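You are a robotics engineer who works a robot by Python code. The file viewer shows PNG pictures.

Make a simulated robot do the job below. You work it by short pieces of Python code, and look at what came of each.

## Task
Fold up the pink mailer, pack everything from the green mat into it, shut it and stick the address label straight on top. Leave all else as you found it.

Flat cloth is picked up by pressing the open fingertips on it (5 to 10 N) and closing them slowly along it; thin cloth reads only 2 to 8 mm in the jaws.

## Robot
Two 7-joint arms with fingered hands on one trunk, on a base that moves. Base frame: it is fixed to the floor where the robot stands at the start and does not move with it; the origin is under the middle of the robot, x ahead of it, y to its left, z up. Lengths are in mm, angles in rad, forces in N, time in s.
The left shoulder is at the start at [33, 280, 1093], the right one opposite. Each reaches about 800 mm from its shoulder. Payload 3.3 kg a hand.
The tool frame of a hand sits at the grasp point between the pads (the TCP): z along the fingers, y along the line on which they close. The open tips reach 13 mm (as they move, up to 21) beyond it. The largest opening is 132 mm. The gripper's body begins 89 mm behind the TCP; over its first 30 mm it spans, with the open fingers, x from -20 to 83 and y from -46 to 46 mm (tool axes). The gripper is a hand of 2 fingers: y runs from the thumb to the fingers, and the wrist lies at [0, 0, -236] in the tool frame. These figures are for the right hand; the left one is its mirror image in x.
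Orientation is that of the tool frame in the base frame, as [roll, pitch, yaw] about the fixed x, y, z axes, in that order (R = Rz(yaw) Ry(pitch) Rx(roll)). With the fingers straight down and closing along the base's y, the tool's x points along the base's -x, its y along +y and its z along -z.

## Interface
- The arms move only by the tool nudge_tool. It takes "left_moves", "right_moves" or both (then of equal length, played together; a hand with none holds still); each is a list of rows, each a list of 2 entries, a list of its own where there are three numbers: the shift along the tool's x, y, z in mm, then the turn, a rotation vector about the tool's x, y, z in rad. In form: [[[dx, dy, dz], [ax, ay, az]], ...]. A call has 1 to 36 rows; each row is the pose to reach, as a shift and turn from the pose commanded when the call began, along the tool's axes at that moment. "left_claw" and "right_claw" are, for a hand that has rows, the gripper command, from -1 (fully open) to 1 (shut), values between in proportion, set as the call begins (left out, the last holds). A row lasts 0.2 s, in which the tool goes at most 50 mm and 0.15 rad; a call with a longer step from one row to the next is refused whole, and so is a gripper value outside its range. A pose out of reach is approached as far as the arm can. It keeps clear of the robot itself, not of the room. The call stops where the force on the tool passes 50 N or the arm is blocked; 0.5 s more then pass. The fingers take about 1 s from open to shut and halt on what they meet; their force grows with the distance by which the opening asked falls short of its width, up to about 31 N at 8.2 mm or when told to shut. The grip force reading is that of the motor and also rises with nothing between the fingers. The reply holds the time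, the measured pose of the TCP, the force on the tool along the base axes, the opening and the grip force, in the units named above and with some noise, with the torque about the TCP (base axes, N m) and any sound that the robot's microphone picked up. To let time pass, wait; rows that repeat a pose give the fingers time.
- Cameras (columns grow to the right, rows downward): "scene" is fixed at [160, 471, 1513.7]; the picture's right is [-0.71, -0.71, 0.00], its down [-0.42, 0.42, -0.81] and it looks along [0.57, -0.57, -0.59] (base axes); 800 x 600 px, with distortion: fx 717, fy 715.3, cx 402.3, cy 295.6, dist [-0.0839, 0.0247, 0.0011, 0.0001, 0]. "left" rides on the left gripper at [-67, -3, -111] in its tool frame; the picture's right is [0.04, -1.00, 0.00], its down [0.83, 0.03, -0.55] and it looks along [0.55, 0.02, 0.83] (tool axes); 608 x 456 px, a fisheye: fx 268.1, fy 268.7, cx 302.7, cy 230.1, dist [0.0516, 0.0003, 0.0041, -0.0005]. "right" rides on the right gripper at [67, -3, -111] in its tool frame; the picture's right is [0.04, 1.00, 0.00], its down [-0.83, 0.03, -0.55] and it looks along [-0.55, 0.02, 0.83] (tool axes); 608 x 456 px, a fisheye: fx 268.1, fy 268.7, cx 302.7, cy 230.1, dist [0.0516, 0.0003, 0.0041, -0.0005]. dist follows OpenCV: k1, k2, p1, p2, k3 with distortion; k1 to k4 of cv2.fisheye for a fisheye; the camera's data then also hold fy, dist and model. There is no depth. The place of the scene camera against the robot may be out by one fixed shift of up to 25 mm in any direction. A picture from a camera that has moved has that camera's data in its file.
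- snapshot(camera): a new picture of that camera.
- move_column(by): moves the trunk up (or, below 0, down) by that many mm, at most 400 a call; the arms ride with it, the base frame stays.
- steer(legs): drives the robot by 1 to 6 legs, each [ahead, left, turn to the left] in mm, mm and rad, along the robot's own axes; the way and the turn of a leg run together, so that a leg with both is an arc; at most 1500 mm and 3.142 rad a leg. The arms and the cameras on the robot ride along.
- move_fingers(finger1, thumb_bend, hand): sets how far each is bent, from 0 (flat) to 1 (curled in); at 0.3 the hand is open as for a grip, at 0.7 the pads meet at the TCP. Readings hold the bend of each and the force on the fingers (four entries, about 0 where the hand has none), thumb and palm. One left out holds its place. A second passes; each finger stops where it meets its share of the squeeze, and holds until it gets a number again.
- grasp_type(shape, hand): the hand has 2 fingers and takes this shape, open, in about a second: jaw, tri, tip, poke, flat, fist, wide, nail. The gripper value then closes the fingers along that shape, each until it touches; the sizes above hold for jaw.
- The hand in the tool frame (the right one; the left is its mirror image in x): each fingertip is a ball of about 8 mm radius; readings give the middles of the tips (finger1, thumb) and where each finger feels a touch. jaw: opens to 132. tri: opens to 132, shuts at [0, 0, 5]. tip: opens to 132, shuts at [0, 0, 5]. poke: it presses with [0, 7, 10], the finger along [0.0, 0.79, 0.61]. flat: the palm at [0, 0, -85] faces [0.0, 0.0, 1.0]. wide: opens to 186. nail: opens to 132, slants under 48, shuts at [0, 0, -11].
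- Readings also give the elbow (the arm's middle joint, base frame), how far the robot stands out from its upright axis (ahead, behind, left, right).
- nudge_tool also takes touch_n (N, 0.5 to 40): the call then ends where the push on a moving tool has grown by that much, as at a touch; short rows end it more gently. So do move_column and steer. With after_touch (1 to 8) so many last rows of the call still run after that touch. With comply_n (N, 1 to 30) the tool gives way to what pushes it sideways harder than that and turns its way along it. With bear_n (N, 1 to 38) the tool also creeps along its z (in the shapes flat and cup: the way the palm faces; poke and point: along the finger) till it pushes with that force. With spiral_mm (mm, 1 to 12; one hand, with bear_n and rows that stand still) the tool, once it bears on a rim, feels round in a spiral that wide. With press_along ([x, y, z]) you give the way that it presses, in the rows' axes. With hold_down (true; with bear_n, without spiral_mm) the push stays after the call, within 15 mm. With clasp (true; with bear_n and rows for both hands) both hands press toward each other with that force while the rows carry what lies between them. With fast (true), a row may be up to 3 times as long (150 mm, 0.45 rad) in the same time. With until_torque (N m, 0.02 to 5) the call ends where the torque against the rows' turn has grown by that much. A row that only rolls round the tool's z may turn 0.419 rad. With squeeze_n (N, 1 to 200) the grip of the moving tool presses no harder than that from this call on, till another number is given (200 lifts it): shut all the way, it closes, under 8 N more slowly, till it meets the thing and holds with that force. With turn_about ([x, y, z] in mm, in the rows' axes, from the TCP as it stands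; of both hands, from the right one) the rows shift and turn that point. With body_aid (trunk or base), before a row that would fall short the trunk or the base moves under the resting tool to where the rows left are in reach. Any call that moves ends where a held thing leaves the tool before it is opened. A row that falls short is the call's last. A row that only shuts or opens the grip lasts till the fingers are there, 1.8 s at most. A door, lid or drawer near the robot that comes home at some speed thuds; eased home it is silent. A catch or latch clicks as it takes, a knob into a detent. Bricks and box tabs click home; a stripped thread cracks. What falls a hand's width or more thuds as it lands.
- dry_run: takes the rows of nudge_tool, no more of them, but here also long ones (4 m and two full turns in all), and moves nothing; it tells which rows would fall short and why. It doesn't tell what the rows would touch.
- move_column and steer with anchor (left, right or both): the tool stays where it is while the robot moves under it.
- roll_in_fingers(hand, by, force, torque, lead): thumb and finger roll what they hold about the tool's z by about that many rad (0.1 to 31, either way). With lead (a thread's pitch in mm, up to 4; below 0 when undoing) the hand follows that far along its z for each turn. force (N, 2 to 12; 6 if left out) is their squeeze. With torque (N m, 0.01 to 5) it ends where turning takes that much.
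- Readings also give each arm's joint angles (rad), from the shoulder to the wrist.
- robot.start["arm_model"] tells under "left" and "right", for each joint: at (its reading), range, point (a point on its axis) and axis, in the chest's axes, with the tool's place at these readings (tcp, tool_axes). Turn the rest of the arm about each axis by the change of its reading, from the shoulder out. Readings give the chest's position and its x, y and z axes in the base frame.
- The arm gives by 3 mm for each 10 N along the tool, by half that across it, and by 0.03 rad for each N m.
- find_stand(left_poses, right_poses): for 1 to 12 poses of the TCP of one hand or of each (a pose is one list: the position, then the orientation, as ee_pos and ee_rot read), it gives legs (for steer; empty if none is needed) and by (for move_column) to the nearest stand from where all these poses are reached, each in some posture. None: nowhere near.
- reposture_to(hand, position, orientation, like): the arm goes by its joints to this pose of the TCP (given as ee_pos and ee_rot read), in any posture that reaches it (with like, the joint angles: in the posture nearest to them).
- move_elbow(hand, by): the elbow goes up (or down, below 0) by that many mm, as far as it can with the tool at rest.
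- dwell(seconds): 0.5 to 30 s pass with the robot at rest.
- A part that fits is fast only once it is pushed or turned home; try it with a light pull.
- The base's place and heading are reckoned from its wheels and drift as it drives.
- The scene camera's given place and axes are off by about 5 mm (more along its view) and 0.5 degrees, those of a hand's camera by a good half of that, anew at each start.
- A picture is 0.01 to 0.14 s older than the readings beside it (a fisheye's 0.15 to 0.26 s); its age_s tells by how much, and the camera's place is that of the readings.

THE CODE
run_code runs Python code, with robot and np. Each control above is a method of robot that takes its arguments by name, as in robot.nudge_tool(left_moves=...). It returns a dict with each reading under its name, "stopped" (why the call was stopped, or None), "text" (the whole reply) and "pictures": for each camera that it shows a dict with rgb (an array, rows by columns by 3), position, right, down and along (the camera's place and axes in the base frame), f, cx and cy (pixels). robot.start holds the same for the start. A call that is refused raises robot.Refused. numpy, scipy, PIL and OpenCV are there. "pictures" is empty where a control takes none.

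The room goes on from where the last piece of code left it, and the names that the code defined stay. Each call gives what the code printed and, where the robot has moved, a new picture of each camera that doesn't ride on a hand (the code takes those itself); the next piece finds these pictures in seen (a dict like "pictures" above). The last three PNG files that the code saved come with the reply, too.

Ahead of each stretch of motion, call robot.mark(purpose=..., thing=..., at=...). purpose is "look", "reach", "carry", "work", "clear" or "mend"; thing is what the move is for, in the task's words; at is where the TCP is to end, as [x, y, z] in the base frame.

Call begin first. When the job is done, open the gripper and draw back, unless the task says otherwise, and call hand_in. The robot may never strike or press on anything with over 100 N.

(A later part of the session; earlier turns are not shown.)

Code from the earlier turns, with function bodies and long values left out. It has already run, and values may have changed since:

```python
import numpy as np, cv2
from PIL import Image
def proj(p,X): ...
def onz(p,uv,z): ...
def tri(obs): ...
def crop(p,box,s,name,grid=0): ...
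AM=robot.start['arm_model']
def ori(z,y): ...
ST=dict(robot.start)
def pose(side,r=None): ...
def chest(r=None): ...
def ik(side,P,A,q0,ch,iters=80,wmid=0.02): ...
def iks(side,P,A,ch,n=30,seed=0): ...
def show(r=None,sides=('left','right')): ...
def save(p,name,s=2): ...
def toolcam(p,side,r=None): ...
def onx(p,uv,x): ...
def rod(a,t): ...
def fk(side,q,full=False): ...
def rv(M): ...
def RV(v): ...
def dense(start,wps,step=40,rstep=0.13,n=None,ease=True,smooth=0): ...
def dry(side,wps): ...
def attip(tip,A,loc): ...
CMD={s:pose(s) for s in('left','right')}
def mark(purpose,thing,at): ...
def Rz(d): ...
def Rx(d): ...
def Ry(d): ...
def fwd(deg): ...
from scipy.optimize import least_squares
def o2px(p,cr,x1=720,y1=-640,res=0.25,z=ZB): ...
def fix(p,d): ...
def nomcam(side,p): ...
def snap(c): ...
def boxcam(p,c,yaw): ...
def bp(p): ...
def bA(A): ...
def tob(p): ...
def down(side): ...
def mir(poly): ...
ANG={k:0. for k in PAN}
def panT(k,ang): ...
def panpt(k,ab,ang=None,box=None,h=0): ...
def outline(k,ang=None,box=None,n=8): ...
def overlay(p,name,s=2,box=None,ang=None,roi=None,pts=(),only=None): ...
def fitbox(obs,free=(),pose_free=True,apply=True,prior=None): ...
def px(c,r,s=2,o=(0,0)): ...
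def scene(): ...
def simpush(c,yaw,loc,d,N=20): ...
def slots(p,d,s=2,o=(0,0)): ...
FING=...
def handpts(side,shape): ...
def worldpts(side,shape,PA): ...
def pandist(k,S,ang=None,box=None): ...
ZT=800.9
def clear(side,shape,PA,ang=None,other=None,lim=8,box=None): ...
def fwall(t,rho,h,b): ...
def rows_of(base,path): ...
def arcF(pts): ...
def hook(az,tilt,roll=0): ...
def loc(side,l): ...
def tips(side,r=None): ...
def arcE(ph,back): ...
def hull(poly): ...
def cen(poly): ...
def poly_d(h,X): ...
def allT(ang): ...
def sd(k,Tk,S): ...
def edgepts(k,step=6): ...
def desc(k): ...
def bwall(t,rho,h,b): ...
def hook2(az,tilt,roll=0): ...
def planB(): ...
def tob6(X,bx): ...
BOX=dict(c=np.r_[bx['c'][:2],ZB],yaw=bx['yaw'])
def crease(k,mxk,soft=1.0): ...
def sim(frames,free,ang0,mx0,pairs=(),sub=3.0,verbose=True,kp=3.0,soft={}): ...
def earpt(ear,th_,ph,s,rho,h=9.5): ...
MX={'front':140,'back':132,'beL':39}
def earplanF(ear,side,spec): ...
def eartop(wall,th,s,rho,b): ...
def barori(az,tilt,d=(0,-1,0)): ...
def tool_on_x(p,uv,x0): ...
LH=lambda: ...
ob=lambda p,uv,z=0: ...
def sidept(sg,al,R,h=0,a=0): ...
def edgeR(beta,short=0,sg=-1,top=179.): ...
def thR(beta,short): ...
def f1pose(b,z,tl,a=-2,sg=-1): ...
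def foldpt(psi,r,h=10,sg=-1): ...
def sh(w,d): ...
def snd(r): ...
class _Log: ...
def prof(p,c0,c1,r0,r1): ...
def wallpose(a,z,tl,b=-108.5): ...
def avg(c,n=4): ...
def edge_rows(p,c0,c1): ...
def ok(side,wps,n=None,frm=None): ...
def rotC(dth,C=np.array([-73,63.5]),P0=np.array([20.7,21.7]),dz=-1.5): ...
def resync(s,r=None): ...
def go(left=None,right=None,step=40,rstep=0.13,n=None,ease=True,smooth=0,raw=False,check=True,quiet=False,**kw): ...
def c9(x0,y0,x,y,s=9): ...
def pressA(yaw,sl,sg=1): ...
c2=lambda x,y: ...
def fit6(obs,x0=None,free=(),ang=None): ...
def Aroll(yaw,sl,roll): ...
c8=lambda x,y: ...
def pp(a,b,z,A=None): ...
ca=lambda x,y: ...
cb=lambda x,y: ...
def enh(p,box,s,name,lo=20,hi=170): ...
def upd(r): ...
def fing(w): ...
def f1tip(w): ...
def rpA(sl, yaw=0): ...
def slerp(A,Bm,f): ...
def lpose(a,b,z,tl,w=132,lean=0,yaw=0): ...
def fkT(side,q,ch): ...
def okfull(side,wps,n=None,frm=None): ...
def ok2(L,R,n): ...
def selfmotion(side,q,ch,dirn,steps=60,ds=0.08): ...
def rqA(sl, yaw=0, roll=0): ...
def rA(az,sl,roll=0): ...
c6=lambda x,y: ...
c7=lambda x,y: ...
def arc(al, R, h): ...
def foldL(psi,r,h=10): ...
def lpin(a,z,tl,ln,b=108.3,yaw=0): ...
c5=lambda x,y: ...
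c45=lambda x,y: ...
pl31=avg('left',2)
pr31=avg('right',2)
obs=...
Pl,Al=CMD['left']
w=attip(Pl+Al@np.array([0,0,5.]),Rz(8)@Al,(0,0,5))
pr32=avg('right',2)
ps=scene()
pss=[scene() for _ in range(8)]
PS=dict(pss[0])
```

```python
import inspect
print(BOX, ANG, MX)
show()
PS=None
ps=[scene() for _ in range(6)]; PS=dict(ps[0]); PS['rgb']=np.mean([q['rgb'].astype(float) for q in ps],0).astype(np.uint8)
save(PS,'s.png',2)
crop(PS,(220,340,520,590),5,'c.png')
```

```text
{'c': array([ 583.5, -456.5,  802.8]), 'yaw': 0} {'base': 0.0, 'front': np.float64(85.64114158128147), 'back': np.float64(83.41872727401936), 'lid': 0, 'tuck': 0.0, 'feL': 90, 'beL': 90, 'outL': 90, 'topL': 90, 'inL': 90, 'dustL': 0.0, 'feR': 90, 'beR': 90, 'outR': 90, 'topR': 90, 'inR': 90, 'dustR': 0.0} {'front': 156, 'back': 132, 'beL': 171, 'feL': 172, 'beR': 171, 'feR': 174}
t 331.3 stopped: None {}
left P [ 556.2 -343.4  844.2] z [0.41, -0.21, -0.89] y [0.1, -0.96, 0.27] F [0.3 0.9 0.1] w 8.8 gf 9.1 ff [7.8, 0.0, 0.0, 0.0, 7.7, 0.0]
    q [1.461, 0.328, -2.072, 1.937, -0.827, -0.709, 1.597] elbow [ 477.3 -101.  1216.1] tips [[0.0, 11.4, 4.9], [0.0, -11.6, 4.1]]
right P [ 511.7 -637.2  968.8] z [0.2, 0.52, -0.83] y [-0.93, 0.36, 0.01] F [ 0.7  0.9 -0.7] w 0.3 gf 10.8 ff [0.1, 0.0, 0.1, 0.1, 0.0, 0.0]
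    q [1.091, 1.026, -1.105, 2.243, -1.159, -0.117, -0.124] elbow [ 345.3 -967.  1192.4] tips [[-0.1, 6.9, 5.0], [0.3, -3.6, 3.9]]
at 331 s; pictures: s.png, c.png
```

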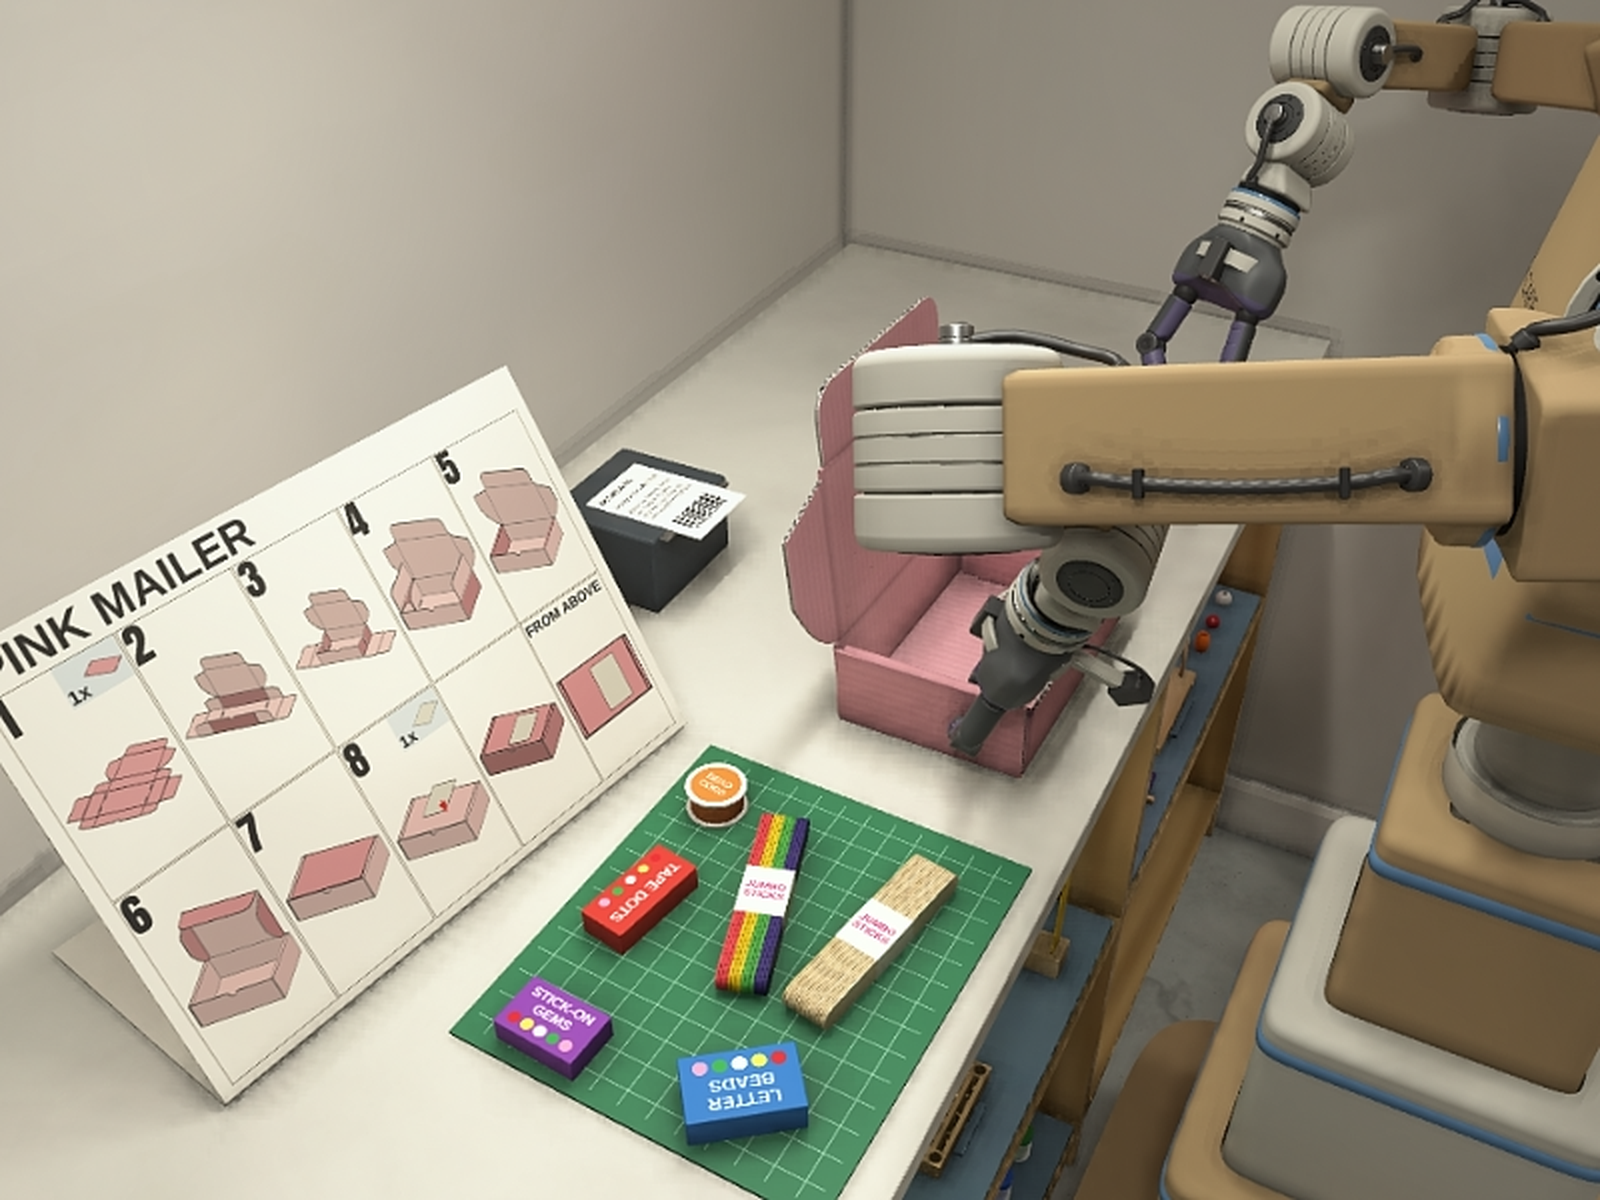

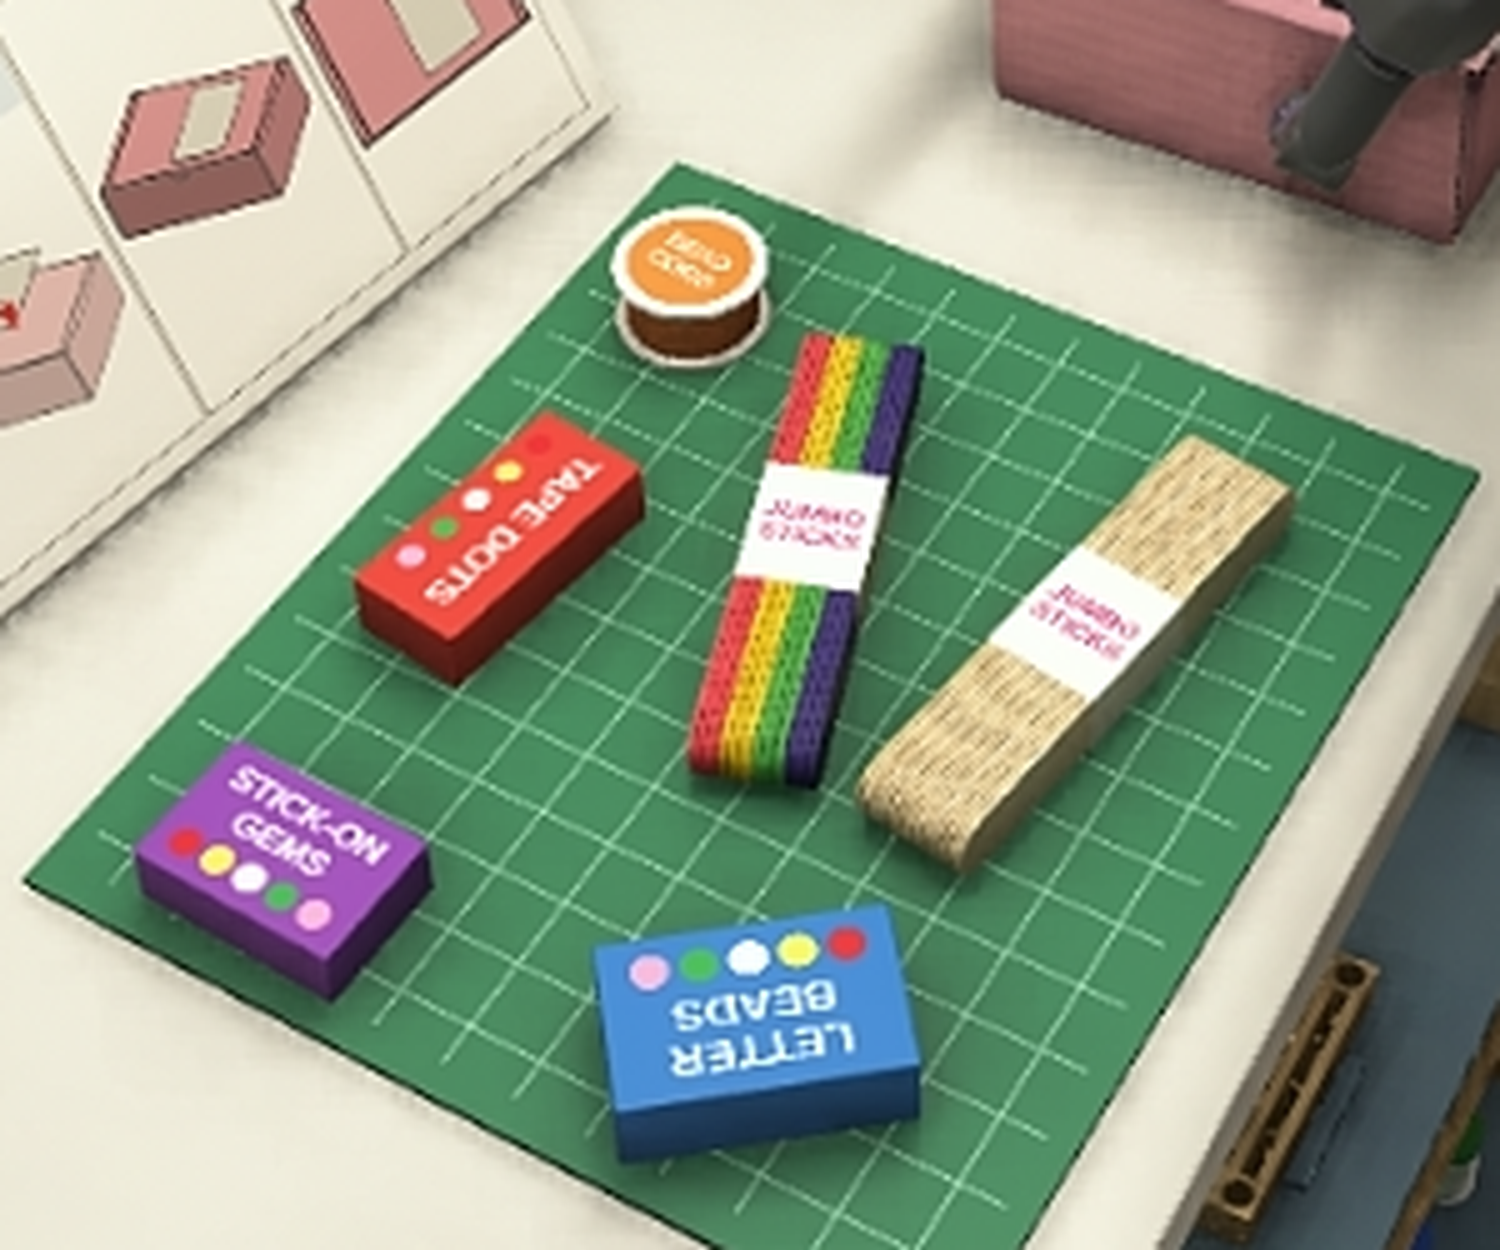

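```python
ZM=ZT+2.0
def cub(x):
    u,v,yaw,L,W,H=x
    c=np.array([[1,1],[1,-1],[-1,-1],[-1,1]])*[L/2,W/2]
    R=Rz(yaw)[:2,:2]; xy=c@R.T+[u,v]
    return np.c_[xy,np.full(4,ZM+H)],np.c_[xy,np.full(4,ZM)]
def fitcub(top,bot,H0=22):
    X=np.array([np.ravel(onz(PS,p,ZM+H0)) for p in top]); c=X.mean(0)
    best=None
    for yaw0 in range(0,180,15):
        x0=[c[0],c[1],yaw0,70,45,H0]
        def f(x):
            t,b=cub(x); pt=proj(PS,t); pb=proj(PS,b); r=[]
            for p in top: d=pt-p; r+=list(d[np.argmin(np.linalg.norm(d,axis=1))])
            for p in bot: d=pb-p; r+=list(d[np.argmin(np.linalg.norm(d,axis=1))])
            return r
        s=least_squares(f,x0)
        if best is None or s.cost<best.cost-1e-6: best=s
    x=best.x
    if x[3]<x[4]: x[[3,4]]=x[[4,3]]; x[2]+=90
    x[2]=(x[2]+90)%180-90
    print(np.round(x,1),np.round(best.fun,1)); return x
C=lambda x,y:c9(220,340,x,y,5)
IT={}
IT['gems']=fitcub([c9(235,470,*p,7) for p in[(230,128),(497,265),(358,432),(85,285)]],[c9(235,470,*p,7) for p in[(358,493),(502,330),(92,343)]])
IT['beads']=fitcub([c9(235,470,*p,7) for p in[(727,415),(1137,357),(1182,580),(758,648)]],[c9(235,470,*p,7) for p in[(763,718),(1182,655)]])
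IT['dots']=fitcub([c9(280,370,*p,6) for p in[(297,313),(412,385),(183,590),(66,515)]],[c9(280,370,*p,6) for p in[(188,642),(413,440),(73,568)]])
for nm,pp in(('rain',[(563,375),(705,392),(668,530),(524,512)]),('plain',[(940,476),(1059,540),(945,661),(829,587)])):
    X=np.array([np.ravel(onz(PS,c9(280,370,*p,6),ZM+18)) for p in pp]); print(nm,X.round(1).tolist(),X.mean(0),[np.linalg.norm(X[i]-X[i-1]).round(1) for i in range(4)])
for nm,pp in(('rain',[(607,220),(748,235),(622,762),(467,740)]),('plain',[(1068,341),(1195,410),(795,865),(668,770)])):
    X=np.array([np.ravel(onz(PS,c9(280,370,*p,6),ZM+(15 if i<2 else 5))) for i,p in enumerate(pp)]); print(nm,X.round(1).tolist(),X.mean(0),[np.linalg.norm(X[i]-X[i-1]).round(1) for i in range(4)]); d=(X[2]+X[3]-X[0]-X[1]); print(np.degrees(np.arctan2(d[1],d[0])))
b=np.ravel(onz(PS,c9(280,370,472,198,6),ZM+2)); print(b)
for h in(20,24,28,32): print(h,np.ravel(onz(PS,c9(280,370,468,133,6),ZM+h)), np.linalg.norm(np.ravel(onz(PS,c9(280,370,374,133,6),ZM+h))-np.ravel(onz(PS,c9(280,370,562,133,6),ZM+h))))
```

```text
[673.7  -3.3  -2.5  58.7  39.5  16.7] [-0.2 -0.1 -0.3  0.3 -0.8  0.2 -0.3 -0.1  0.8 -0.   0.3 -0.4  0.6  0.1]
[549.6 -16.9  38.2  68.8  44.3  20.5] [ 0.1  0.1 -0.1 -0.1 -0.   0.2 -0.2 -0.2  0.2  0.1  0.1 -0.1]
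[ 684.1 -114.3   80.7   73.7   34.4   17.6] [-0.2  0.5 -0.2 -0.1 -0.2 -0.1 -0.1 -0.2  0.1  0.3  0.4 -0.3  0.2 -0.1]
rain [[632.6, -165.9, 820.9], [602.3, -176.2, 820.9], [590.2, -137.7, 820.9], [619.9, -127.6, 820.9]] [ 611.3 -151.9  820.9] [np.float64(40.3), np.float64(32.0), np.float64(40.4), np.float64(31.4)]
plain [[545.7, -178.6, 820.9], [515.3, -174.3, 820.9], [522.3, -133.7, 820.9], [552.6, -140.0, 820.9]] [ 534.  -156.6  820.9] [np.float64(39.2), np.float64(30.7), np.float64(41.2), np.float64(31.0)]
rain [[649.5, -215.0, 817.9], [618.4, -226.0, 817.9], [573.9, -88.5, 807.9], [605.0, -78.2, 807.9]] [ 611.7 -151.9  812.9] [np.float64(144.2), np.float64(33.0), np.float64(144.9), np.float64(32.8)]
107.97798391866226
plain [[539.1, -230.2, 817.9], [505.6, -224.4, 817.9], [530.4, -82.5, 807.9], [564.5, -91.2, 807.9]] [ 534.9 -157.1  812.9] [np.float64(141.7), np.float64(34.1), np.float64(144.4), np.float64(35.2)]
79.85169827741765
[ 688.3 -217.4  804.9]
20 [ 690.1 -220.3  822.9] 44.32012051262253
24 [ 687.8 -216.8  826.9] 44.069246286556236
28 [ 685.5 -213.4  830.9] 43.81837206049004
32 [ 683.2 -209.9  834.9] 43.567497834423996
at 331 s; pictures: none, as the robot has not moved
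```

```python
IT['rain']=np.array([611.5,-152,108,150,32,18.]); IT['plain']=np.array([534.5,-157,80,150,32,18.]); IT['spool']=np.array([688,-217,0,44,44,24.])
for k,v in FING.items(): print(k,v)
for w in(32,40,45,55,70,85): print(w,{k:np.round(v,0).tolist() for k,v in fing(w).items()})
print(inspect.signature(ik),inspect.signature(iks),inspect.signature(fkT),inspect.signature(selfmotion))
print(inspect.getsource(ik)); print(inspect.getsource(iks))
for j in robot.start['arm_model']['left']['joints'] if 'joints' in robot.start['arm_model']['left'] else []: print(j)
print(robot.start['arm_model']['left'])
```

```text
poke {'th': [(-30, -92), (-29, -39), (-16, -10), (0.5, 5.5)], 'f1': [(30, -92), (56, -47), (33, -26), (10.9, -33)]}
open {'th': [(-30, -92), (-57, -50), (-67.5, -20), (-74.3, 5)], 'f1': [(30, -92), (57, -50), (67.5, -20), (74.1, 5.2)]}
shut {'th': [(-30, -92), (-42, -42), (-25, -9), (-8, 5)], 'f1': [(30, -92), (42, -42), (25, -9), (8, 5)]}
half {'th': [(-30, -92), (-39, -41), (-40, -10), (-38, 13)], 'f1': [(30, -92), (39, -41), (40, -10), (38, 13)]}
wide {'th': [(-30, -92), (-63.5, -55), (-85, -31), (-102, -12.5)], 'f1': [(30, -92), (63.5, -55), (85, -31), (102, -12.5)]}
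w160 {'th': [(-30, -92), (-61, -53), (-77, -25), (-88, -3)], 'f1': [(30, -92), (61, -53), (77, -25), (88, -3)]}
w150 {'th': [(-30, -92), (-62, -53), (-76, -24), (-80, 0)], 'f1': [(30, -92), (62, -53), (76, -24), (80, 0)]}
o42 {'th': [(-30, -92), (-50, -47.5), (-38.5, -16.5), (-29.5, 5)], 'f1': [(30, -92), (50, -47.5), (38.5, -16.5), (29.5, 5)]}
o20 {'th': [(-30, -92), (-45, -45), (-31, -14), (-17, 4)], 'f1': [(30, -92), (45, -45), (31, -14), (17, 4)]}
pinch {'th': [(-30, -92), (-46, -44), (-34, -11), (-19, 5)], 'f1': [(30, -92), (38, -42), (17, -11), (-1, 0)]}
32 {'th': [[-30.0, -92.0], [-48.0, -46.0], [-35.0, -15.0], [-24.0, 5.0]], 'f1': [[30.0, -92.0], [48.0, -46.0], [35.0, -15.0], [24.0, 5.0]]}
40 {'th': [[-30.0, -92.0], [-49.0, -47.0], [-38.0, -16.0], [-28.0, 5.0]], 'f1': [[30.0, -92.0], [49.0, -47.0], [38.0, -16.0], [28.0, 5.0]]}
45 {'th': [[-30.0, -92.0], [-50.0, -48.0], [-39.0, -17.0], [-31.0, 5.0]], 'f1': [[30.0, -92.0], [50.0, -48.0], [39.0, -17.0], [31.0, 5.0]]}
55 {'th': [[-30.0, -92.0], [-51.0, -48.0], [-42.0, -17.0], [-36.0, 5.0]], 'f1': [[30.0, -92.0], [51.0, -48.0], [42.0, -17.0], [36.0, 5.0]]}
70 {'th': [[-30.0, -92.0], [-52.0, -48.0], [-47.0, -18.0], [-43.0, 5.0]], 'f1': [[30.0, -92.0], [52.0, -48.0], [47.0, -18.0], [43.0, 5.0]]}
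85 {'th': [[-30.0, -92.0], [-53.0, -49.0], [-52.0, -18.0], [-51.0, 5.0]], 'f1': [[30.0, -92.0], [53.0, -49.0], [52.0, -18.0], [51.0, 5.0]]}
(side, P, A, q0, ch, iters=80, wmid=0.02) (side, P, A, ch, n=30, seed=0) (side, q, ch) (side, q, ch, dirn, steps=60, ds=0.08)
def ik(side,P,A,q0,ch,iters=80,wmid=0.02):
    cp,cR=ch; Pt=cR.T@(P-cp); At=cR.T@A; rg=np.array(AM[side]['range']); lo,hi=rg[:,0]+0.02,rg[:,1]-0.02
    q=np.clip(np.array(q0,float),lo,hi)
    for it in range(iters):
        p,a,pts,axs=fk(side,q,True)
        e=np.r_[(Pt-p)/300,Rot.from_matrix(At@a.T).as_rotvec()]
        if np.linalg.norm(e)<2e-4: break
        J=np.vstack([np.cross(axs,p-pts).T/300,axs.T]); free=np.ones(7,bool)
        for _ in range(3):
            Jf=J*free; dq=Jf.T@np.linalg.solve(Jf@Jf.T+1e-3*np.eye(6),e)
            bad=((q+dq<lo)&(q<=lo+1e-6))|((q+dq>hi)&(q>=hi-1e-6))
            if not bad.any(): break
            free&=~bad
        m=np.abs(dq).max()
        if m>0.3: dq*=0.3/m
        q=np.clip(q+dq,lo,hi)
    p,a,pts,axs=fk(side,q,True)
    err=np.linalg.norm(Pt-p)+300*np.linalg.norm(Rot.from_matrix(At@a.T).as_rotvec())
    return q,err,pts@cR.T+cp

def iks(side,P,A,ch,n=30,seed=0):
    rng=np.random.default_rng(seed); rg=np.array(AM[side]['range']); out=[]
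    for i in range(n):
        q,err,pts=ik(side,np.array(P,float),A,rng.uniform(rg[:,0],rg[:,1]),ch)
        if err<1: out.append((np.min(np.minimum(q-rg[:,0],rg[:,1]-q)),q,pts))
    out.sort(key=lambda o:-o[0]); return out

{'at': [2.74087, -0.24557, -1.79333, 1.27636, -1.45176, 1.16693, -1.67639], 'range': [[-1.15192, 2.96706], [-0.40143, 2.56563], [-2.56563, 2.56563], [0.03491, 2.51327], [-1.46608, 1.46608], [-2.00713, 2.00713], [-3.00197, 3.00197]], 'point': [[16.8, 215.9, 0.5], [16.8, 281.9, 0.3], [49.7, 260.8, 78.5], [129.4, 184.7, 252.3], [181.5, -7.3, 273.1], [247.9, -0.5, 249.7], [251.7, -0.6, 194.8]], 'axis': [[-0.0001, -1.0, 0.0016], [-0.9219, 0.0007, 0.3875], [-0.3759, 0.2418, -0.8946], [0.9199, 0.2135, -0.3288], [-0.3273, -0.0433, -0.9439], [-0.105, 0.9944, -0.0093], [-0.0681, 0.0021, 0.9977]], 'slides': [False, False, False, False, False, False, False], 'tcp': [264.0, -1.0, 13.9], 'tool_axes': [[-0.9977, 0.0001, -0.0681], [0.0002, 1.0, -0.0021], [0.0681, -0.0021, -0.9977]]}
at 331 s; pictures: none, as the robot has not moved
```

```python
def lv(psi,tau=0):
    p=np.radians(psi); t=np.radians(tau); y=np.array([np.cos(p),np.sin(p),0]); xh=np.array([-np.sin(p),np.cos(p),0])
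    return ori(np.array([0,0,-1.])*np.cos(t)+xh*np.sin(t),y)
ch=chest()
q=np.array(ST['left_joint angles'])
P0,A0=CMD['left']; print(P0,A0[:,2])
def track(side,wps,q0,frm=None,ch=None):
    ch=ch or chest(); q=np.array(q0); st=frm or CMD[side]; out=[]
    for w in wps:
        for P,A in dense(st,[w],25,0.1,ease=False):
            q,err,pts=ik(side,P,A,q,ch)
        st=(np.array(w[0],float),w[1]); rg=np.array(AM[side]['range'])
        print(np.round(w[0]),'err',round(err,1),'q',np.round(q,2),'marg',round(np.min(np.minimum(q-rg[:,0],rg[:,1]-q)),2),'elb',np.round(pts[3]))
    return q
for psi in(-180,0):
    print('psi',psi)
    wps=[(P0-A0[:,2]*55,A0),((534,-200,900),lv(psi-10 if psi else -10)),((534,-157,817),lv(psi-10)),((540,-250,905),lv(psi-5)),((590,-456,905),lv(psi)),((590,-456,818),lv(psi))]
    track('left',wps,q)
    print(okfull('left',wps))
    print(clear('left',fing(42),(np.array((590.5,-456.5,818)),lv(psi)),lim=15))
```

```text
[ 557.5 -343.8  842.3] [ 0.4 -0.2 -0.9]
psi -180
[ 535. -332.  891.] err 0.0 q [ 1.6  0.3 -2.   2.1 -1.  -0.7  1.8] marg 0.37 elb [ 482.  -93. 1249.]
[ 534 -200  900] err 0.0 q [ 1.9  0.5 -2.3  1.9 -1.   0.1 -0.4] marg 0.29 elb [ 461.  -50. 1319.]
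[ 534 -157  817] err 0.0 q [ 1.7  0.6 -2.4  1.7 -0.8 -0.1 -0.6] marg 0.19 elb [ 459.  -34. 1263.]
[ 540 -250  905] err 0.0 q [ 1.8  0.4 -2.2  1.8 -1.   0.1 -0.2] marg 0.38 elb [ 476.  -90. 1316.]
[ 590 -456  905] err 0.9 q [ 1.6 -0.4 -2.   0.8 -1.2  0.3 -0.3] marg 0.02 elb [ 459. -302. 1259.]
[ 590 -456  818] err 17.3 q [ 1.4 -0.4 -2.1  0.7 -1.1  0.2 -0.4] marg 0.02 elb [ 451. -302. 1198.]
left hand would fall short: row 28, 29, 30, 31 (row 28: the arm would meet the robot's body; short by 5.0 mm and 0.0 rad; the last pose is in reach with the trunk moved by -450.0 mm; with body_aid the robot looks for a place from which the rows are in reach)
{'th-base': 2.9, 'th-back': 12.6, 'th-lid': 12.9, 'th-table': 4.8, 'f1-base': 2.9, 'f1-table': 4.8}
psi 0
[ 535. -332.  891.] err 0.0 q [ 1.6  0.3 -2.   2.1 -1.  -0.7  1.8] marg 0.37 elb [ 482.  -93. 1249.]
[ 534 -200  900] err 0.0 q [ 1.7  0.6 -1.9  1.9 -1.2 -0.   2.7] marg 0.22 elb [ 456.  -28. 1272.]
[ 534 -157  817] err 0.0 q [ 1.5  0.7 -2.   1.7 -1.1 -0.1  2.4] marg 0.41 elb [ 443.  -11. 1224.]
[ 540 -250  905] err 0.0 q [ 1.6  0.4 -1.9  1.8 -1.3 -0.   2.8] marg 0.16 elb [ 475.  -70. 1270.]
[ 590 -456  905] err 1.0 q [ 1.6 -0.4 -2.   0.8 -1.2  0.3  2.8] marg 0.02 elb [ 459. -302. 1259.]
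[ 590 -456  818] err 17.4 q [ 1.4 -0.4 -2.1  0.7 -1.1  0.2  2.7] marg 0.02 elb [ 451. -302. 1198.]
left hand would fall short: row 24, 25, 26 (row 24: the arm would meet the robot's body; short by 31.0 mm and 0.0 rad; the last pose is in reach with the trunk moved by -400.0 mm; with body_aid the robot looks for a place from which the rows are in reach)
{'th-base': 2.9, 'th-table': 4.8, 'f1-base': 2.9, 'f1-back': 12.6, 'f1-lid': 12.9, 'f1-table': 4.8}
at 331 s; pictures: scene
```

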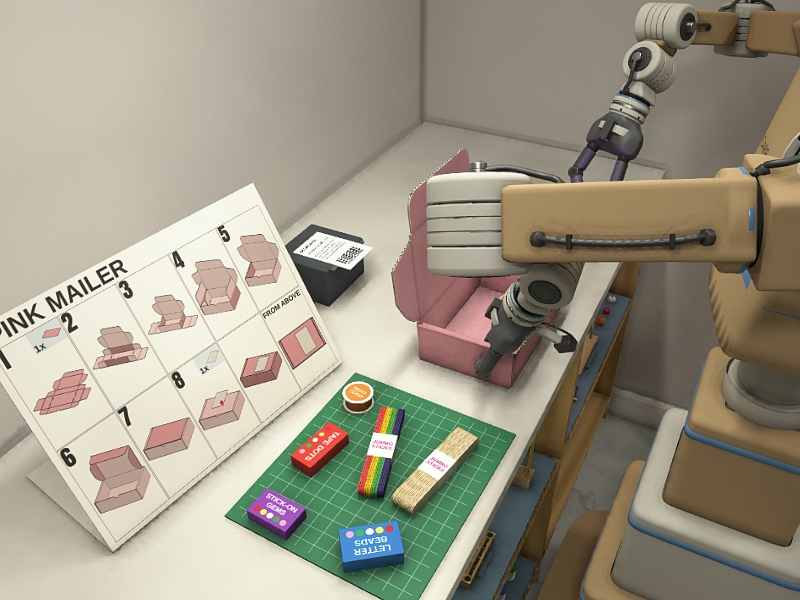

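```python
for psi,tau in((-180,15),(-180,25),(-180,32),(0,-20),(0,-30)):
    print('psi',psi,tau)
    wps=[(P0-A0[:,2]*55,A0),((534,-200,900),lv(psi-10,tau)),((534,-157,817),lv(psi-10,tau)),((540,-250,905),lv(psi-5,tau)),((590,-456,905),lv(psi,tau)),((590,-456,816),lv(psi,tau))]
    track('left',wps,q)
    print(okfull('left',wps))
    print(clear('left',fing(42),(np.array((590.5,-456.5,816)),lv(psi,tau)),lim=15))
for tau in(10,20,30):
    print('tau',tau)
    for a in(-38,48):
        wps=[(P0-A0[:,2]*55,A0),((583+a*0.7,-456,905),lv(-90,tau)),((583.5+a,-456,816),lv(-90,tau))]
        track('left',wps[1:],q); print(okfull('left',wps)); print(clear('left',fing(82),(np.array(wps[-1][0]),lv(-90,tau)),lim=15))
```

```text
psi -180 15
[ 535. -332.  891.] err 0.0 q [ 1.6  0.3 -2.   2.1 -1.  -0.7  1.8] marg 0.37 elb [ 482.  -93. 1249.]
[ 534 -200  900] err 0.0 q [ 1.8  0.7 -2.3  1.9 -0.8  0.2 -0.6] marg 0.3 elb [ 431.    7. 1302.]
[ 534 -157  817] err 0.0 q [ 1.6  0.7 -2.4  1.6 -0.6  0.2 -0.8] marg 0.22 elb [ 430.   12. 1251.]
[ 540 -250  905] err 0.0 q [ 1.8  0.6 -2.2  1.9 -0.8  0.1 -0.4] marg 0.38 elb [ 450.  -23. 1300.]
[ 590 -456  905] err 0.0 q [ 1.7 -0.1 -2.   1.3 -0.9  0.3 -0.1] marg 0.34 elb [ 488. -215. 1276.]
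[ 590 -456  816] err 0.0 q [ 1.5 -0.1 -2.2  1.  -0.7  0.2 -0.2] marg 0.26 elb [ 479. -236. 1212.]
every row is in reach
{'th-base': 1.1, 'th-back': 12.1, 'th-lid': 13.4, 'th-table': 3.0, 'f1-base': 1.1, 'f1-table': 3.0}
psi -180 25
[ 535. -332.  891.] err 0.0 q [ 1.6  0.3 -2.   2.1 -1.  -0.7  1.8] marg 0.37 elb [ 482.  -93. 1249.]
[ 534 -200  900] err 0.0 q [ 1.8  0.8 -2.3  1.8 -0.7  0.3 -0.8] marg 0.29 elb [ 413.   30. 1288.]
[ 534 -157  817] err 0.0 q [ 1.6  0.8 -2.3  1.5 -0.5  0.4 -0.9] marg 0.23 elb [ 416.   27. 1239.]
[ 540 -250  905] err 0.0 q [ 1.8  0.7 -2.2  1.8 -0.7  0.2 -0.6] marg 0.38 elb [ 431.    9. 1284.]
[ 590 -456  905] err 0.0 q [ 1.6  0.1 -2.   1.4 -0.7  0.2 -0.2] marg 0.51 elb [ 492. -166. 1262.]
[ 590 -456  816] err 0.0 q [ 1.4  0.  -2.1  1.1 -0.6  0.2 -0.3] marg 0.42 elb [ 484. -188. 1200.]
every row is in reach
{'th-base': 1.4, 'th-back': 11.8, 'th-lid': 14.1, 'th-table': 3.3, 'f1-base': 1.4, 'f1-table': 3.3, 'cam-outL': 5.5, 'cam-topL': 4.7, 'cam-inL': 7.5}
psi -180 32
[ 535. -332.  891.] err 0.0 q [ 1.6  0.3 -2.   2.1 -1.  -0.7  1.8] marg 0.37 elb [ 482.  -93. 1249.]
[ 534 -200  900] err 0.0 q [ 1.7  0.9 -2.3  1.7 -0.6  0.5 -0.8] marg 0.29 elb [ 404.   40. 1277.]
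[ 534 -157  817] err 0.0 q [ 1.5  0.8 -2.3  1.4 -0.5  0.5 -1. ] marg 0.23 elb [ 410.   32. 1228.]
[ 540 -250  905] err 0.0 q [ 1.7  0.8 -2.2  1.8 -0.6  0.3 -0.6] marg 0.37 elb [ 418.   26. 1272.]
[ 590 -456  905] err 0.0 q [ 1.6  0.2 -2.   1.4 -0.6  0.2 -0.2] marg 0.55 elb [ 490. -137. 1249.]
[ 590 -456  816] err 0.0 q [ 1.4  0.1 -2.1  1.2 -0.5  0.2 -0.4] marg 0.47 elb [ 482. -161. 1188.]
every row is in reach
{'th-base': 1.7, 'th-back': 11.5, 'th-table': 3.6, 'f1-base': 1.7, 'f1-table': 3.6, 'cam-feL': 14.9, 'cam-beL': 6.6, 'cam-outL': -3.0, 'cam-topL': -2.7, 'cam-inL': 2.4}
psi 0 -20
[ 535. -332.  891.] err 0.0 q [ 1.6  0.3 -2.   2.1 -1.  -0.7  1.8] marg 0.37 elb [ 482.  -93. 1249.]
[ 534 -200  900] err 0.0 q [ 1.6  0.9 -1.9  1.8 -1.   0.2  2.3] marg 0.46 elb [ 411.   33. 1254.]
[ 534 -157  817] err 0.0 q [ 1.4  0.9 -2.   1.6 -0.8  0.2  2.1] marg 0.58 elb [ 405.   34. 1215.]
[ 540 -250  905] err 0.0 q [ 1.6  0.8 -1.8  1.8 -1.   0.1  2.6] marg 0.44 elb [ 432.    8. 1251.]
[ 590 -456  905] err 0.0 q [ 1.5  0.1 -1.8  1.3 -1.   0.1  2.8] marg 0.18 elb [ 490. -182. 1239.]
[ 590 -456  816] err 0.0 q [ 1.3 -0.  -1.9  1.  -0.8  0.1  2.7] marg 0.32 elb [ 479. -203. 1185.]
every row is in reach
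{'th-base': 1.2, 'th-table': 3.1, 'f1-base': 1.2, 'f1-back': 12.0, 'f1-lid': 13.6, 'f1-table': 3.1}
psi 0 -30
[ 535. -332.  891.] err 0.0 q [ 1.6  0.3 -2.   2.1 -1.  -0.7  1.8] marg 0.37 elb [ 482.  -93. 1249.]
[ 534 -200  900] err 0.0 q [ 1.5  0.9 -1.9  1.7 -0.9  0.3  2.2] marg 0.55 elb [ 395.   49. 1243.]
[ 534 -157  817] err 0.0 q [ 1.3  0.9 -2.   1.4 -0.8  0.4  2. ] marg 0.59 elb [ 396.   40. 1205.]
[ 540 -250  905] err 0.0 q [ 1.5  0.9 -1.8  1.8 -0.9  0.2  2.4] marg 0.58 elb [ 410.   33. 1237.]
[ 590 -456  905] err 0.0 q [ 1.4  0.2 -1.8  1.4 -0.9  0.1  2.8] marg 0.25 elb [ 487. -136. 1219.]
[ 590 -456  816] err 0.0 q [ 1.3  0.1 -1.9  1.1 -0.7  0.1  2.6] marg 0.41 elb [ 475. -160. 1167.]
every row is in reach
{'th-base': 1.6, 'th-table': 3.5, 'f1-base': 1.6, 'f1-back': 11.6, 'f1-lid': 14.8, 'f1-table': 3.5}
tau 10
[ 556. -456.  905.] err 0.1 q [ 1.6 -0.2 -1.9  1.3 -1.2 -0.1  1.6] marg 0.15 elb [ 474. -268. 1267.]
[ 546. -456.  816.] err 0.0 q [ 1.4 -0.3 -2.1  1.2 -1.1 -0.1  1.5] marg 0.1 elb [ 464. -280. 1208.]
every row is in reach
{'th-base': 1.0, 'th-table': 2.9, 'f1-base': 0.9, 'f1-table': 2.8}
[ 617. -456.  905.] err 0.0 q [ 1.6 -0.3 -2.   0.9 -1.2  0.1  1.3] marg 0.08 elb [ 466. -288. 1262.]
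[ 632. -456.  816.] err 0.0 q [ 1.1 -0.4 -1.   0.3 -1.  -0.9  0.3] marg 0.02 elb [ 437. -301. 1158.]
left hand would fall short: row 6, 7, 8, 9 (row 6: the arm would meet the robot's body; short by 5.0 mm and 0.017 rad; the last pose is in reach with the trunk moved by -500.0 mm; with body_aid the robot looks for a place from which the rows are in reach)
{'th-base': 1.0, 'th-table': 2.9, 'f1-base': 0.9, 'f1-table': 2.8}
tau 20
[ 556. -456.  905.] err 0.0 q [ 1.6 -0.3 -1.9  1.5 -1.3 -0.3  1.8] marg 0.14 elb [ 473. -271. 1262.]
[ 546. -456.  816.] err 0.0 q [ 1.4 -0.3 -2.1  1.3 -1.1 -0.4  1.7] marg 0.09 elb [ 462. -282. 1202.]
every row is in reach
{'th-base': 1.2, 'th-front': 9.4, 'th-table': 3.1, 'f1-base': 1.1, 'f1-front': 9.4, 'f1-table': 3.0}
[ 617. -456.  905.] err 0.1 q [ 1.6 -0.3 -2.   1.2 -1.2 -0.2  1.5] marg 0.13 elb [ 472. -273. 1261.]
[ 632. -456.  816.] err 0.0 q [ 1.4 -0.4 -2.1  0.9 -1.  -0.2  1.3] marg 0.04 elb [ 454. -295. 1197.]
left hand would fall short: row 8 (row 8: the arm would meet the robot's body; short by 12.0 mm and 0.0 rad; another posture of the arm reaches the last pose; with body_aid the robot looks for a place from which the rows are in reach)
{'th-base': 1.2, 'th-table': 3.1, 'f1-base': 1.1, 'f1-table': 3.0}
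tau 30
[ 556. -456.  905.] err 0.0 q [ 1.6 -0.3 -1.9  1.6 -1.4 -0.5  1.9] marg 0.08 elb [ 467. -285. 1251.]
[ 546. -456.  816.] err 0.0 q [ 1.4 -0.4 -2.1  1.4 -1.2 -0.6  1.8] marg 0.04 elb [ 453. -295. 1191.]
left hand would fall short: row 6 (row 6: the arm would meet the robot's body; short by 8.0 mm and 0.0 rad; another posture of the arm reaches the last pose; with body_aid the robot looks for a place from which the rows are in reach)
{'th-base': 1.6, 'th-front': -1.5, 'th-table': 3.5, 'f1-base': 1.5, 'f1-front': -1.5, 'f1-table': 3.4}
[ 617. -456.  905.] err 0.0 q [ 1.6 -0.3 -2.   1.4 -1.2 -0.4  1.7] marg 0.13 elb [ 472. -273. 1253.]
[ 632. -456.  816.] err 0.0 q [ 1.4 -0.3 -2.1  1.1 -1.  -0.5  1.5] marg 0.07 elb [ 456. -287. 1191.]
every row is in reach
{'th-base': 1.6, 'th-table': 3.5, 'f1-base': 1.5, 'f1-table': 3.4, 'cam-front': -1.8}
at 331 s; pictures: scene
```

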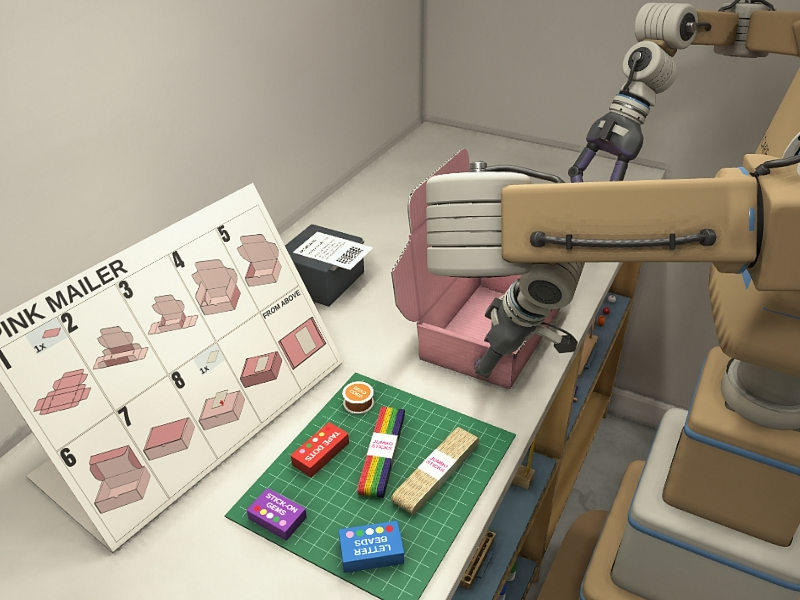

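```python
cw=lambda w:1-2*w/186
TIPC=np.array([0,0,5.])
def gp(c,A): return attip(c,A,TIPC)
def upz(PA,h): return (PA[0]+[0,0,h],PA[1])
g=gp((534.5,-157,815),lv(-10,-20))
w1=(P0+[-8,4,52],A0); w2=((538,-270,905),slerp(A0,g[1],0.5))
path=[(P0,A0),(P0+[-1,0,6],A0)]+dense((P0+[-1,0,6],A0),[w1,w2,upz(g,50)],40,0.13,None,True,1)
for p in path: print(np.round(p[0]),clear('left',fing(52),p,lim=8))
```

```text
[ 557. -344.  842.] {}
[ 556. -344.  848.] {}
[ 553. -341.  870.] {}
[ 549. -334.  889.] {}
[ 547. -323.  897.] {}
[ 545. -310.  899.] {}
[ 542. -297.  901.] {}
[ 540. -284.  903.] {}
[ 539. -269.  903.] {}
[ 537. -251.  899.] {}
[ 537. -229.  893.] {}
[ 536. -208.  886.] {}
[ 536. -187.  879.] {}
[ 535. -169.  874.] {}
[ 535. -155.  870.] {}
at 331 s; pictures: none, as the robot has not moved
```

```python
mark('reach','plain jumbo sticks',g[0])
p2=[(P0,A0),(P0,A0)]+dense((P0,A0),[w1,w2,upz(g,50)],40,0.13,None,True,1)
r=go(left=p2,raw=True,left_claw=cw(54),squeeze_n=200)
PL=avg('left',2)
def itemov(p,name,items,s=2,roi=None,pts=()):
    im=cv2.resize(p['rgb'],None,fx=s,fy=s,interpolation=cv2.INTER_CUBIC).copy()
    for x in items:
        t,b=cub(x[:6]); dz=x[6] if len(x)>6 else 0
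        for Q in(t,):
            X=np.concatenate([np.linspace(Q[i],Q[(i+1)%4],12) for i in range(4)])+[0,0,dz]
            cv2.polylines(im,[np.round((proj(p,X)+.5)*s*16).astype(np.int32)],True,(0,255,255),1,cv2.LINE_AA,4)
    for X in pts:
        uv=(proj(p,X)[0]+.5)*s; cv2.drawMarker(im,tuple(int(v) for v in uv),(0,0,255),0,12,1)
    if roi: im=im[int(roi[1]*s):int(roi[3]*s),int(roi[0]*s):int(roi[2]*s)]
    Image.fromarray(im).save(name)
itemov(PL,'l.png',IT.values(),2.5)
```

```text
NOTE ['stops so far: 1, the hardest at 54 N']
t 336.4 stopped: None {}
left P [ 534.9 -156.5  871.7] z [-0.06, -0.34, -0.94] y [0.98, -0.18, 0.0] F [-0.9 -0.6 -0.3] w 53.5 gf 0.1 ff [0.1, 0.0, 0.0, 0.0, 0.0, 0.1]
    q [1.529, 0.925, -1.946, 1.696, -0.96, 0.206, 2.171] elbow [ 391.5   49.1 1247.4] tips [[-0.1, 34.8, 4.8], [-0.4, -35.4, 3.6]]
at 336 s; pictures: scene, l.png
```

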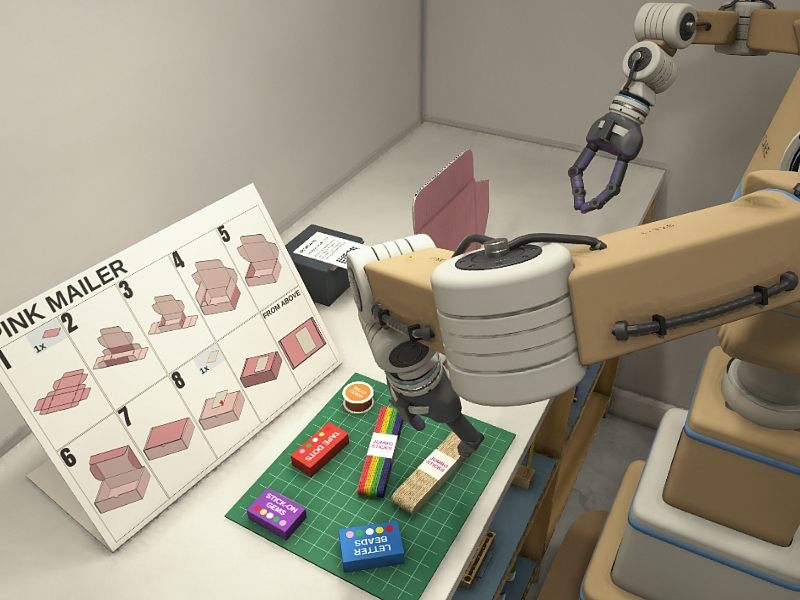

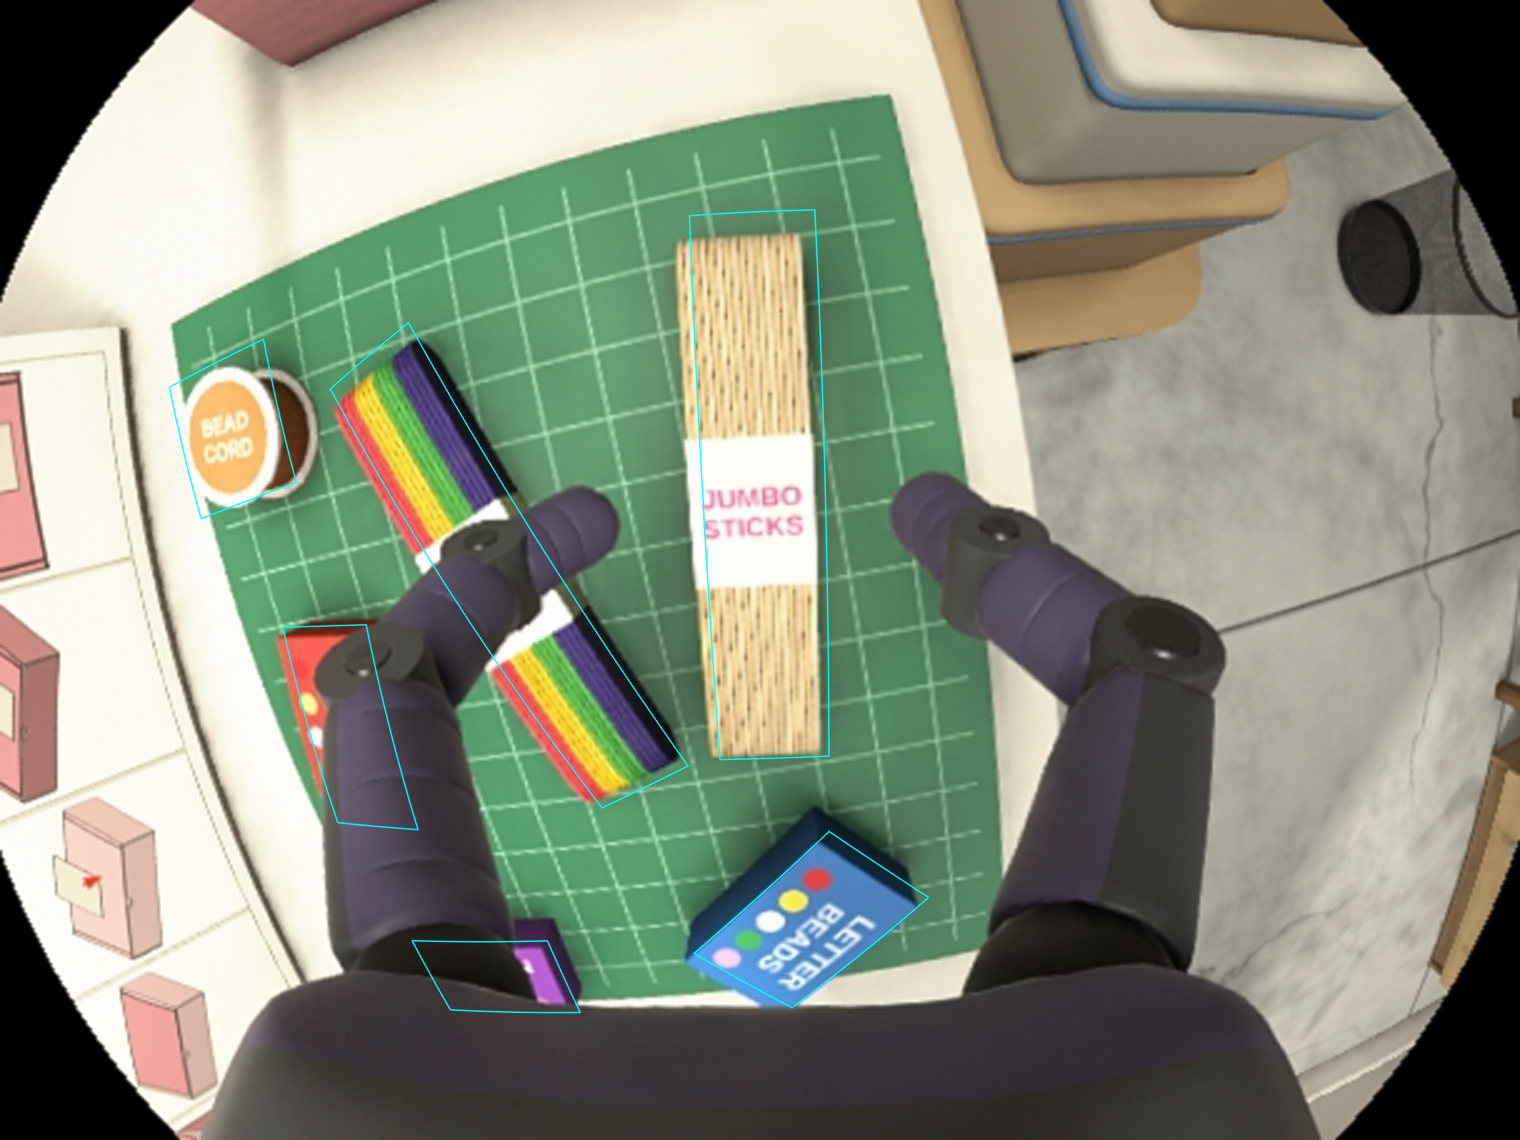

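```python
L=lambda x,y:c9(0,0,x,y,2.5)
band=[(685,438),(811,433),(817,583),(694,588)]
X=np.array([np.ravel(onz(PL,L(*p),ZM+18)) for p in band]); print(X.round(1),X.mean(0))
for pl,ps in zip(band,[(940,476),(1059,540),(945,661),(829,587)]): print(tri([(PL,L(*pl)),(PS,c9(280,370,*ps,6))]))
E=np.array([np.ravel(onz(PL,L(*p),ZM+11)) for p in[(677,241),(800,235),(820,753),(711,756)]]); print(E.round(1),E.mean(0)); d=E[2]+E[3]-E[0]-E[1]; print(np.degrees(np.arctan2(d[1],d[0])),np.linalg.norm(d)/2)
E=np.array([np.ravel(onz(PL,L(*p),ZM+13)) for p in[(334,405),(412,340),(668,768),(592,802)]]); print(E.round(1),E.mean(0)); d=E[2]+E[3]-E[0]-E[1]; print(np.degrees(np.arctan2(d[1],d[0])),np.linalg.norm(d)/2)
print('spool',tri([(PL,L(229,436)),(PS,c9(280,370,468,133,6))]))
print('beads',tri([(PL,L(821,835)),(PS,c9(235,470,1137,357,7))]),tri([(PL,L(686,960)),(PS,c9(235,470,727,415,7))]),tri([(PL,L(815,806)),(PS,c9(235,470,1137,357,7))]))
print('mat corners',tri([(PL,L(891,95)),(PS,c9(220,340,1480,472,5))]),tri([(PL,L(171,325)),(PS,c9(220,340,678,161,5))]))
```

```text
[[ 550.9 -177.2  820.9]
 [ 518.9 -171.5  820.9]
 [ 525.3 -132.2  820.9]
 [ 557.9 -137.8  820.9]] [ 538.3 -154.7  820.9]
(array([ 548.3, -178. ,  821. ]), [2.7, 2.7])
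(array([ 516.9, -172.4,  822. ]), [2.2, 2.2])
(array([ 523.8, -132.9,  821.3]), [1.6, 1.6])
(array([ 555. , -138.9,  822.2]), [2.7, 2.7])
[[ 542.2 -229.6  813.9]
 [ 510.1 -223.8  813.9]
 [ 534.3  -77.8  813.9]
 [ 567.   -83.7  813.9]] [ 538.4 -153.8  813.9]
80.48386900772005 147.98993289086698
[[ 653.3 -214.3  815.9]
 [ 622.  -224.3  815.9]
 [ 580.5  -83.2  815.9]
 [ 608.2  -75.2  815.9]] [ 616.  -149.3  815.9]
107.15940351478838 146.6324579675875
spool (array([ 686.8, -215.4,  828.3]), [0.2, 0.2])
beads (array([537.5, -55.2, 823.6]), [1.4, 1.4]) (array([591.5, -12.4, 825.2]), [1.6, 1.6]) (array([539.1, -60.4, 815.6]), [0.1, 0.1])
mat corners (array([ 470.8, -268. ,  799.3]), [2.3, 2.3]) (array([ 722.9, -266.4,  809.1]), [0.6, 0.6])
at 336 s; pictures: none, as the robot has not moved
```

```python
g=gp((538,-154,814.5),lv(-9.6,-20))
mark('reach','plain jumbo sticks',g[0])
r=go(left=[g],n=3,quiet=True)
r=go(left=[g],n=1,left_claw=1,squeeze_n=14)
PL=snap('left'); save(PL,'l.png',2)
```

```text
NOTE ['stops so far: 1, the hardest at 54 N']
NOTE ['stops so far: 1, the hardest at 54 N']
t 339.2 stopped: None {}
left P [ 537.2 -152.6  821.5] z [-0.06, -0.34, -0.94] y [0.99, -0.17, -0.0] F [0.1 0.4 0.3] w 28.6 gf 13.4 ff [12.8, 0.1, 0.0, 0.0, 12.8, 0.0]
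    q [1.396, 0.871, -1.96, 1.559, -0.859, 0.188, 2.094] elbow [ 401.5   35.8 1215.5] tips [[0.2, 21.2, 5.2], [-0.8, -21.3, 3.3]]
at 339 s; pictures: scene, l.png
```

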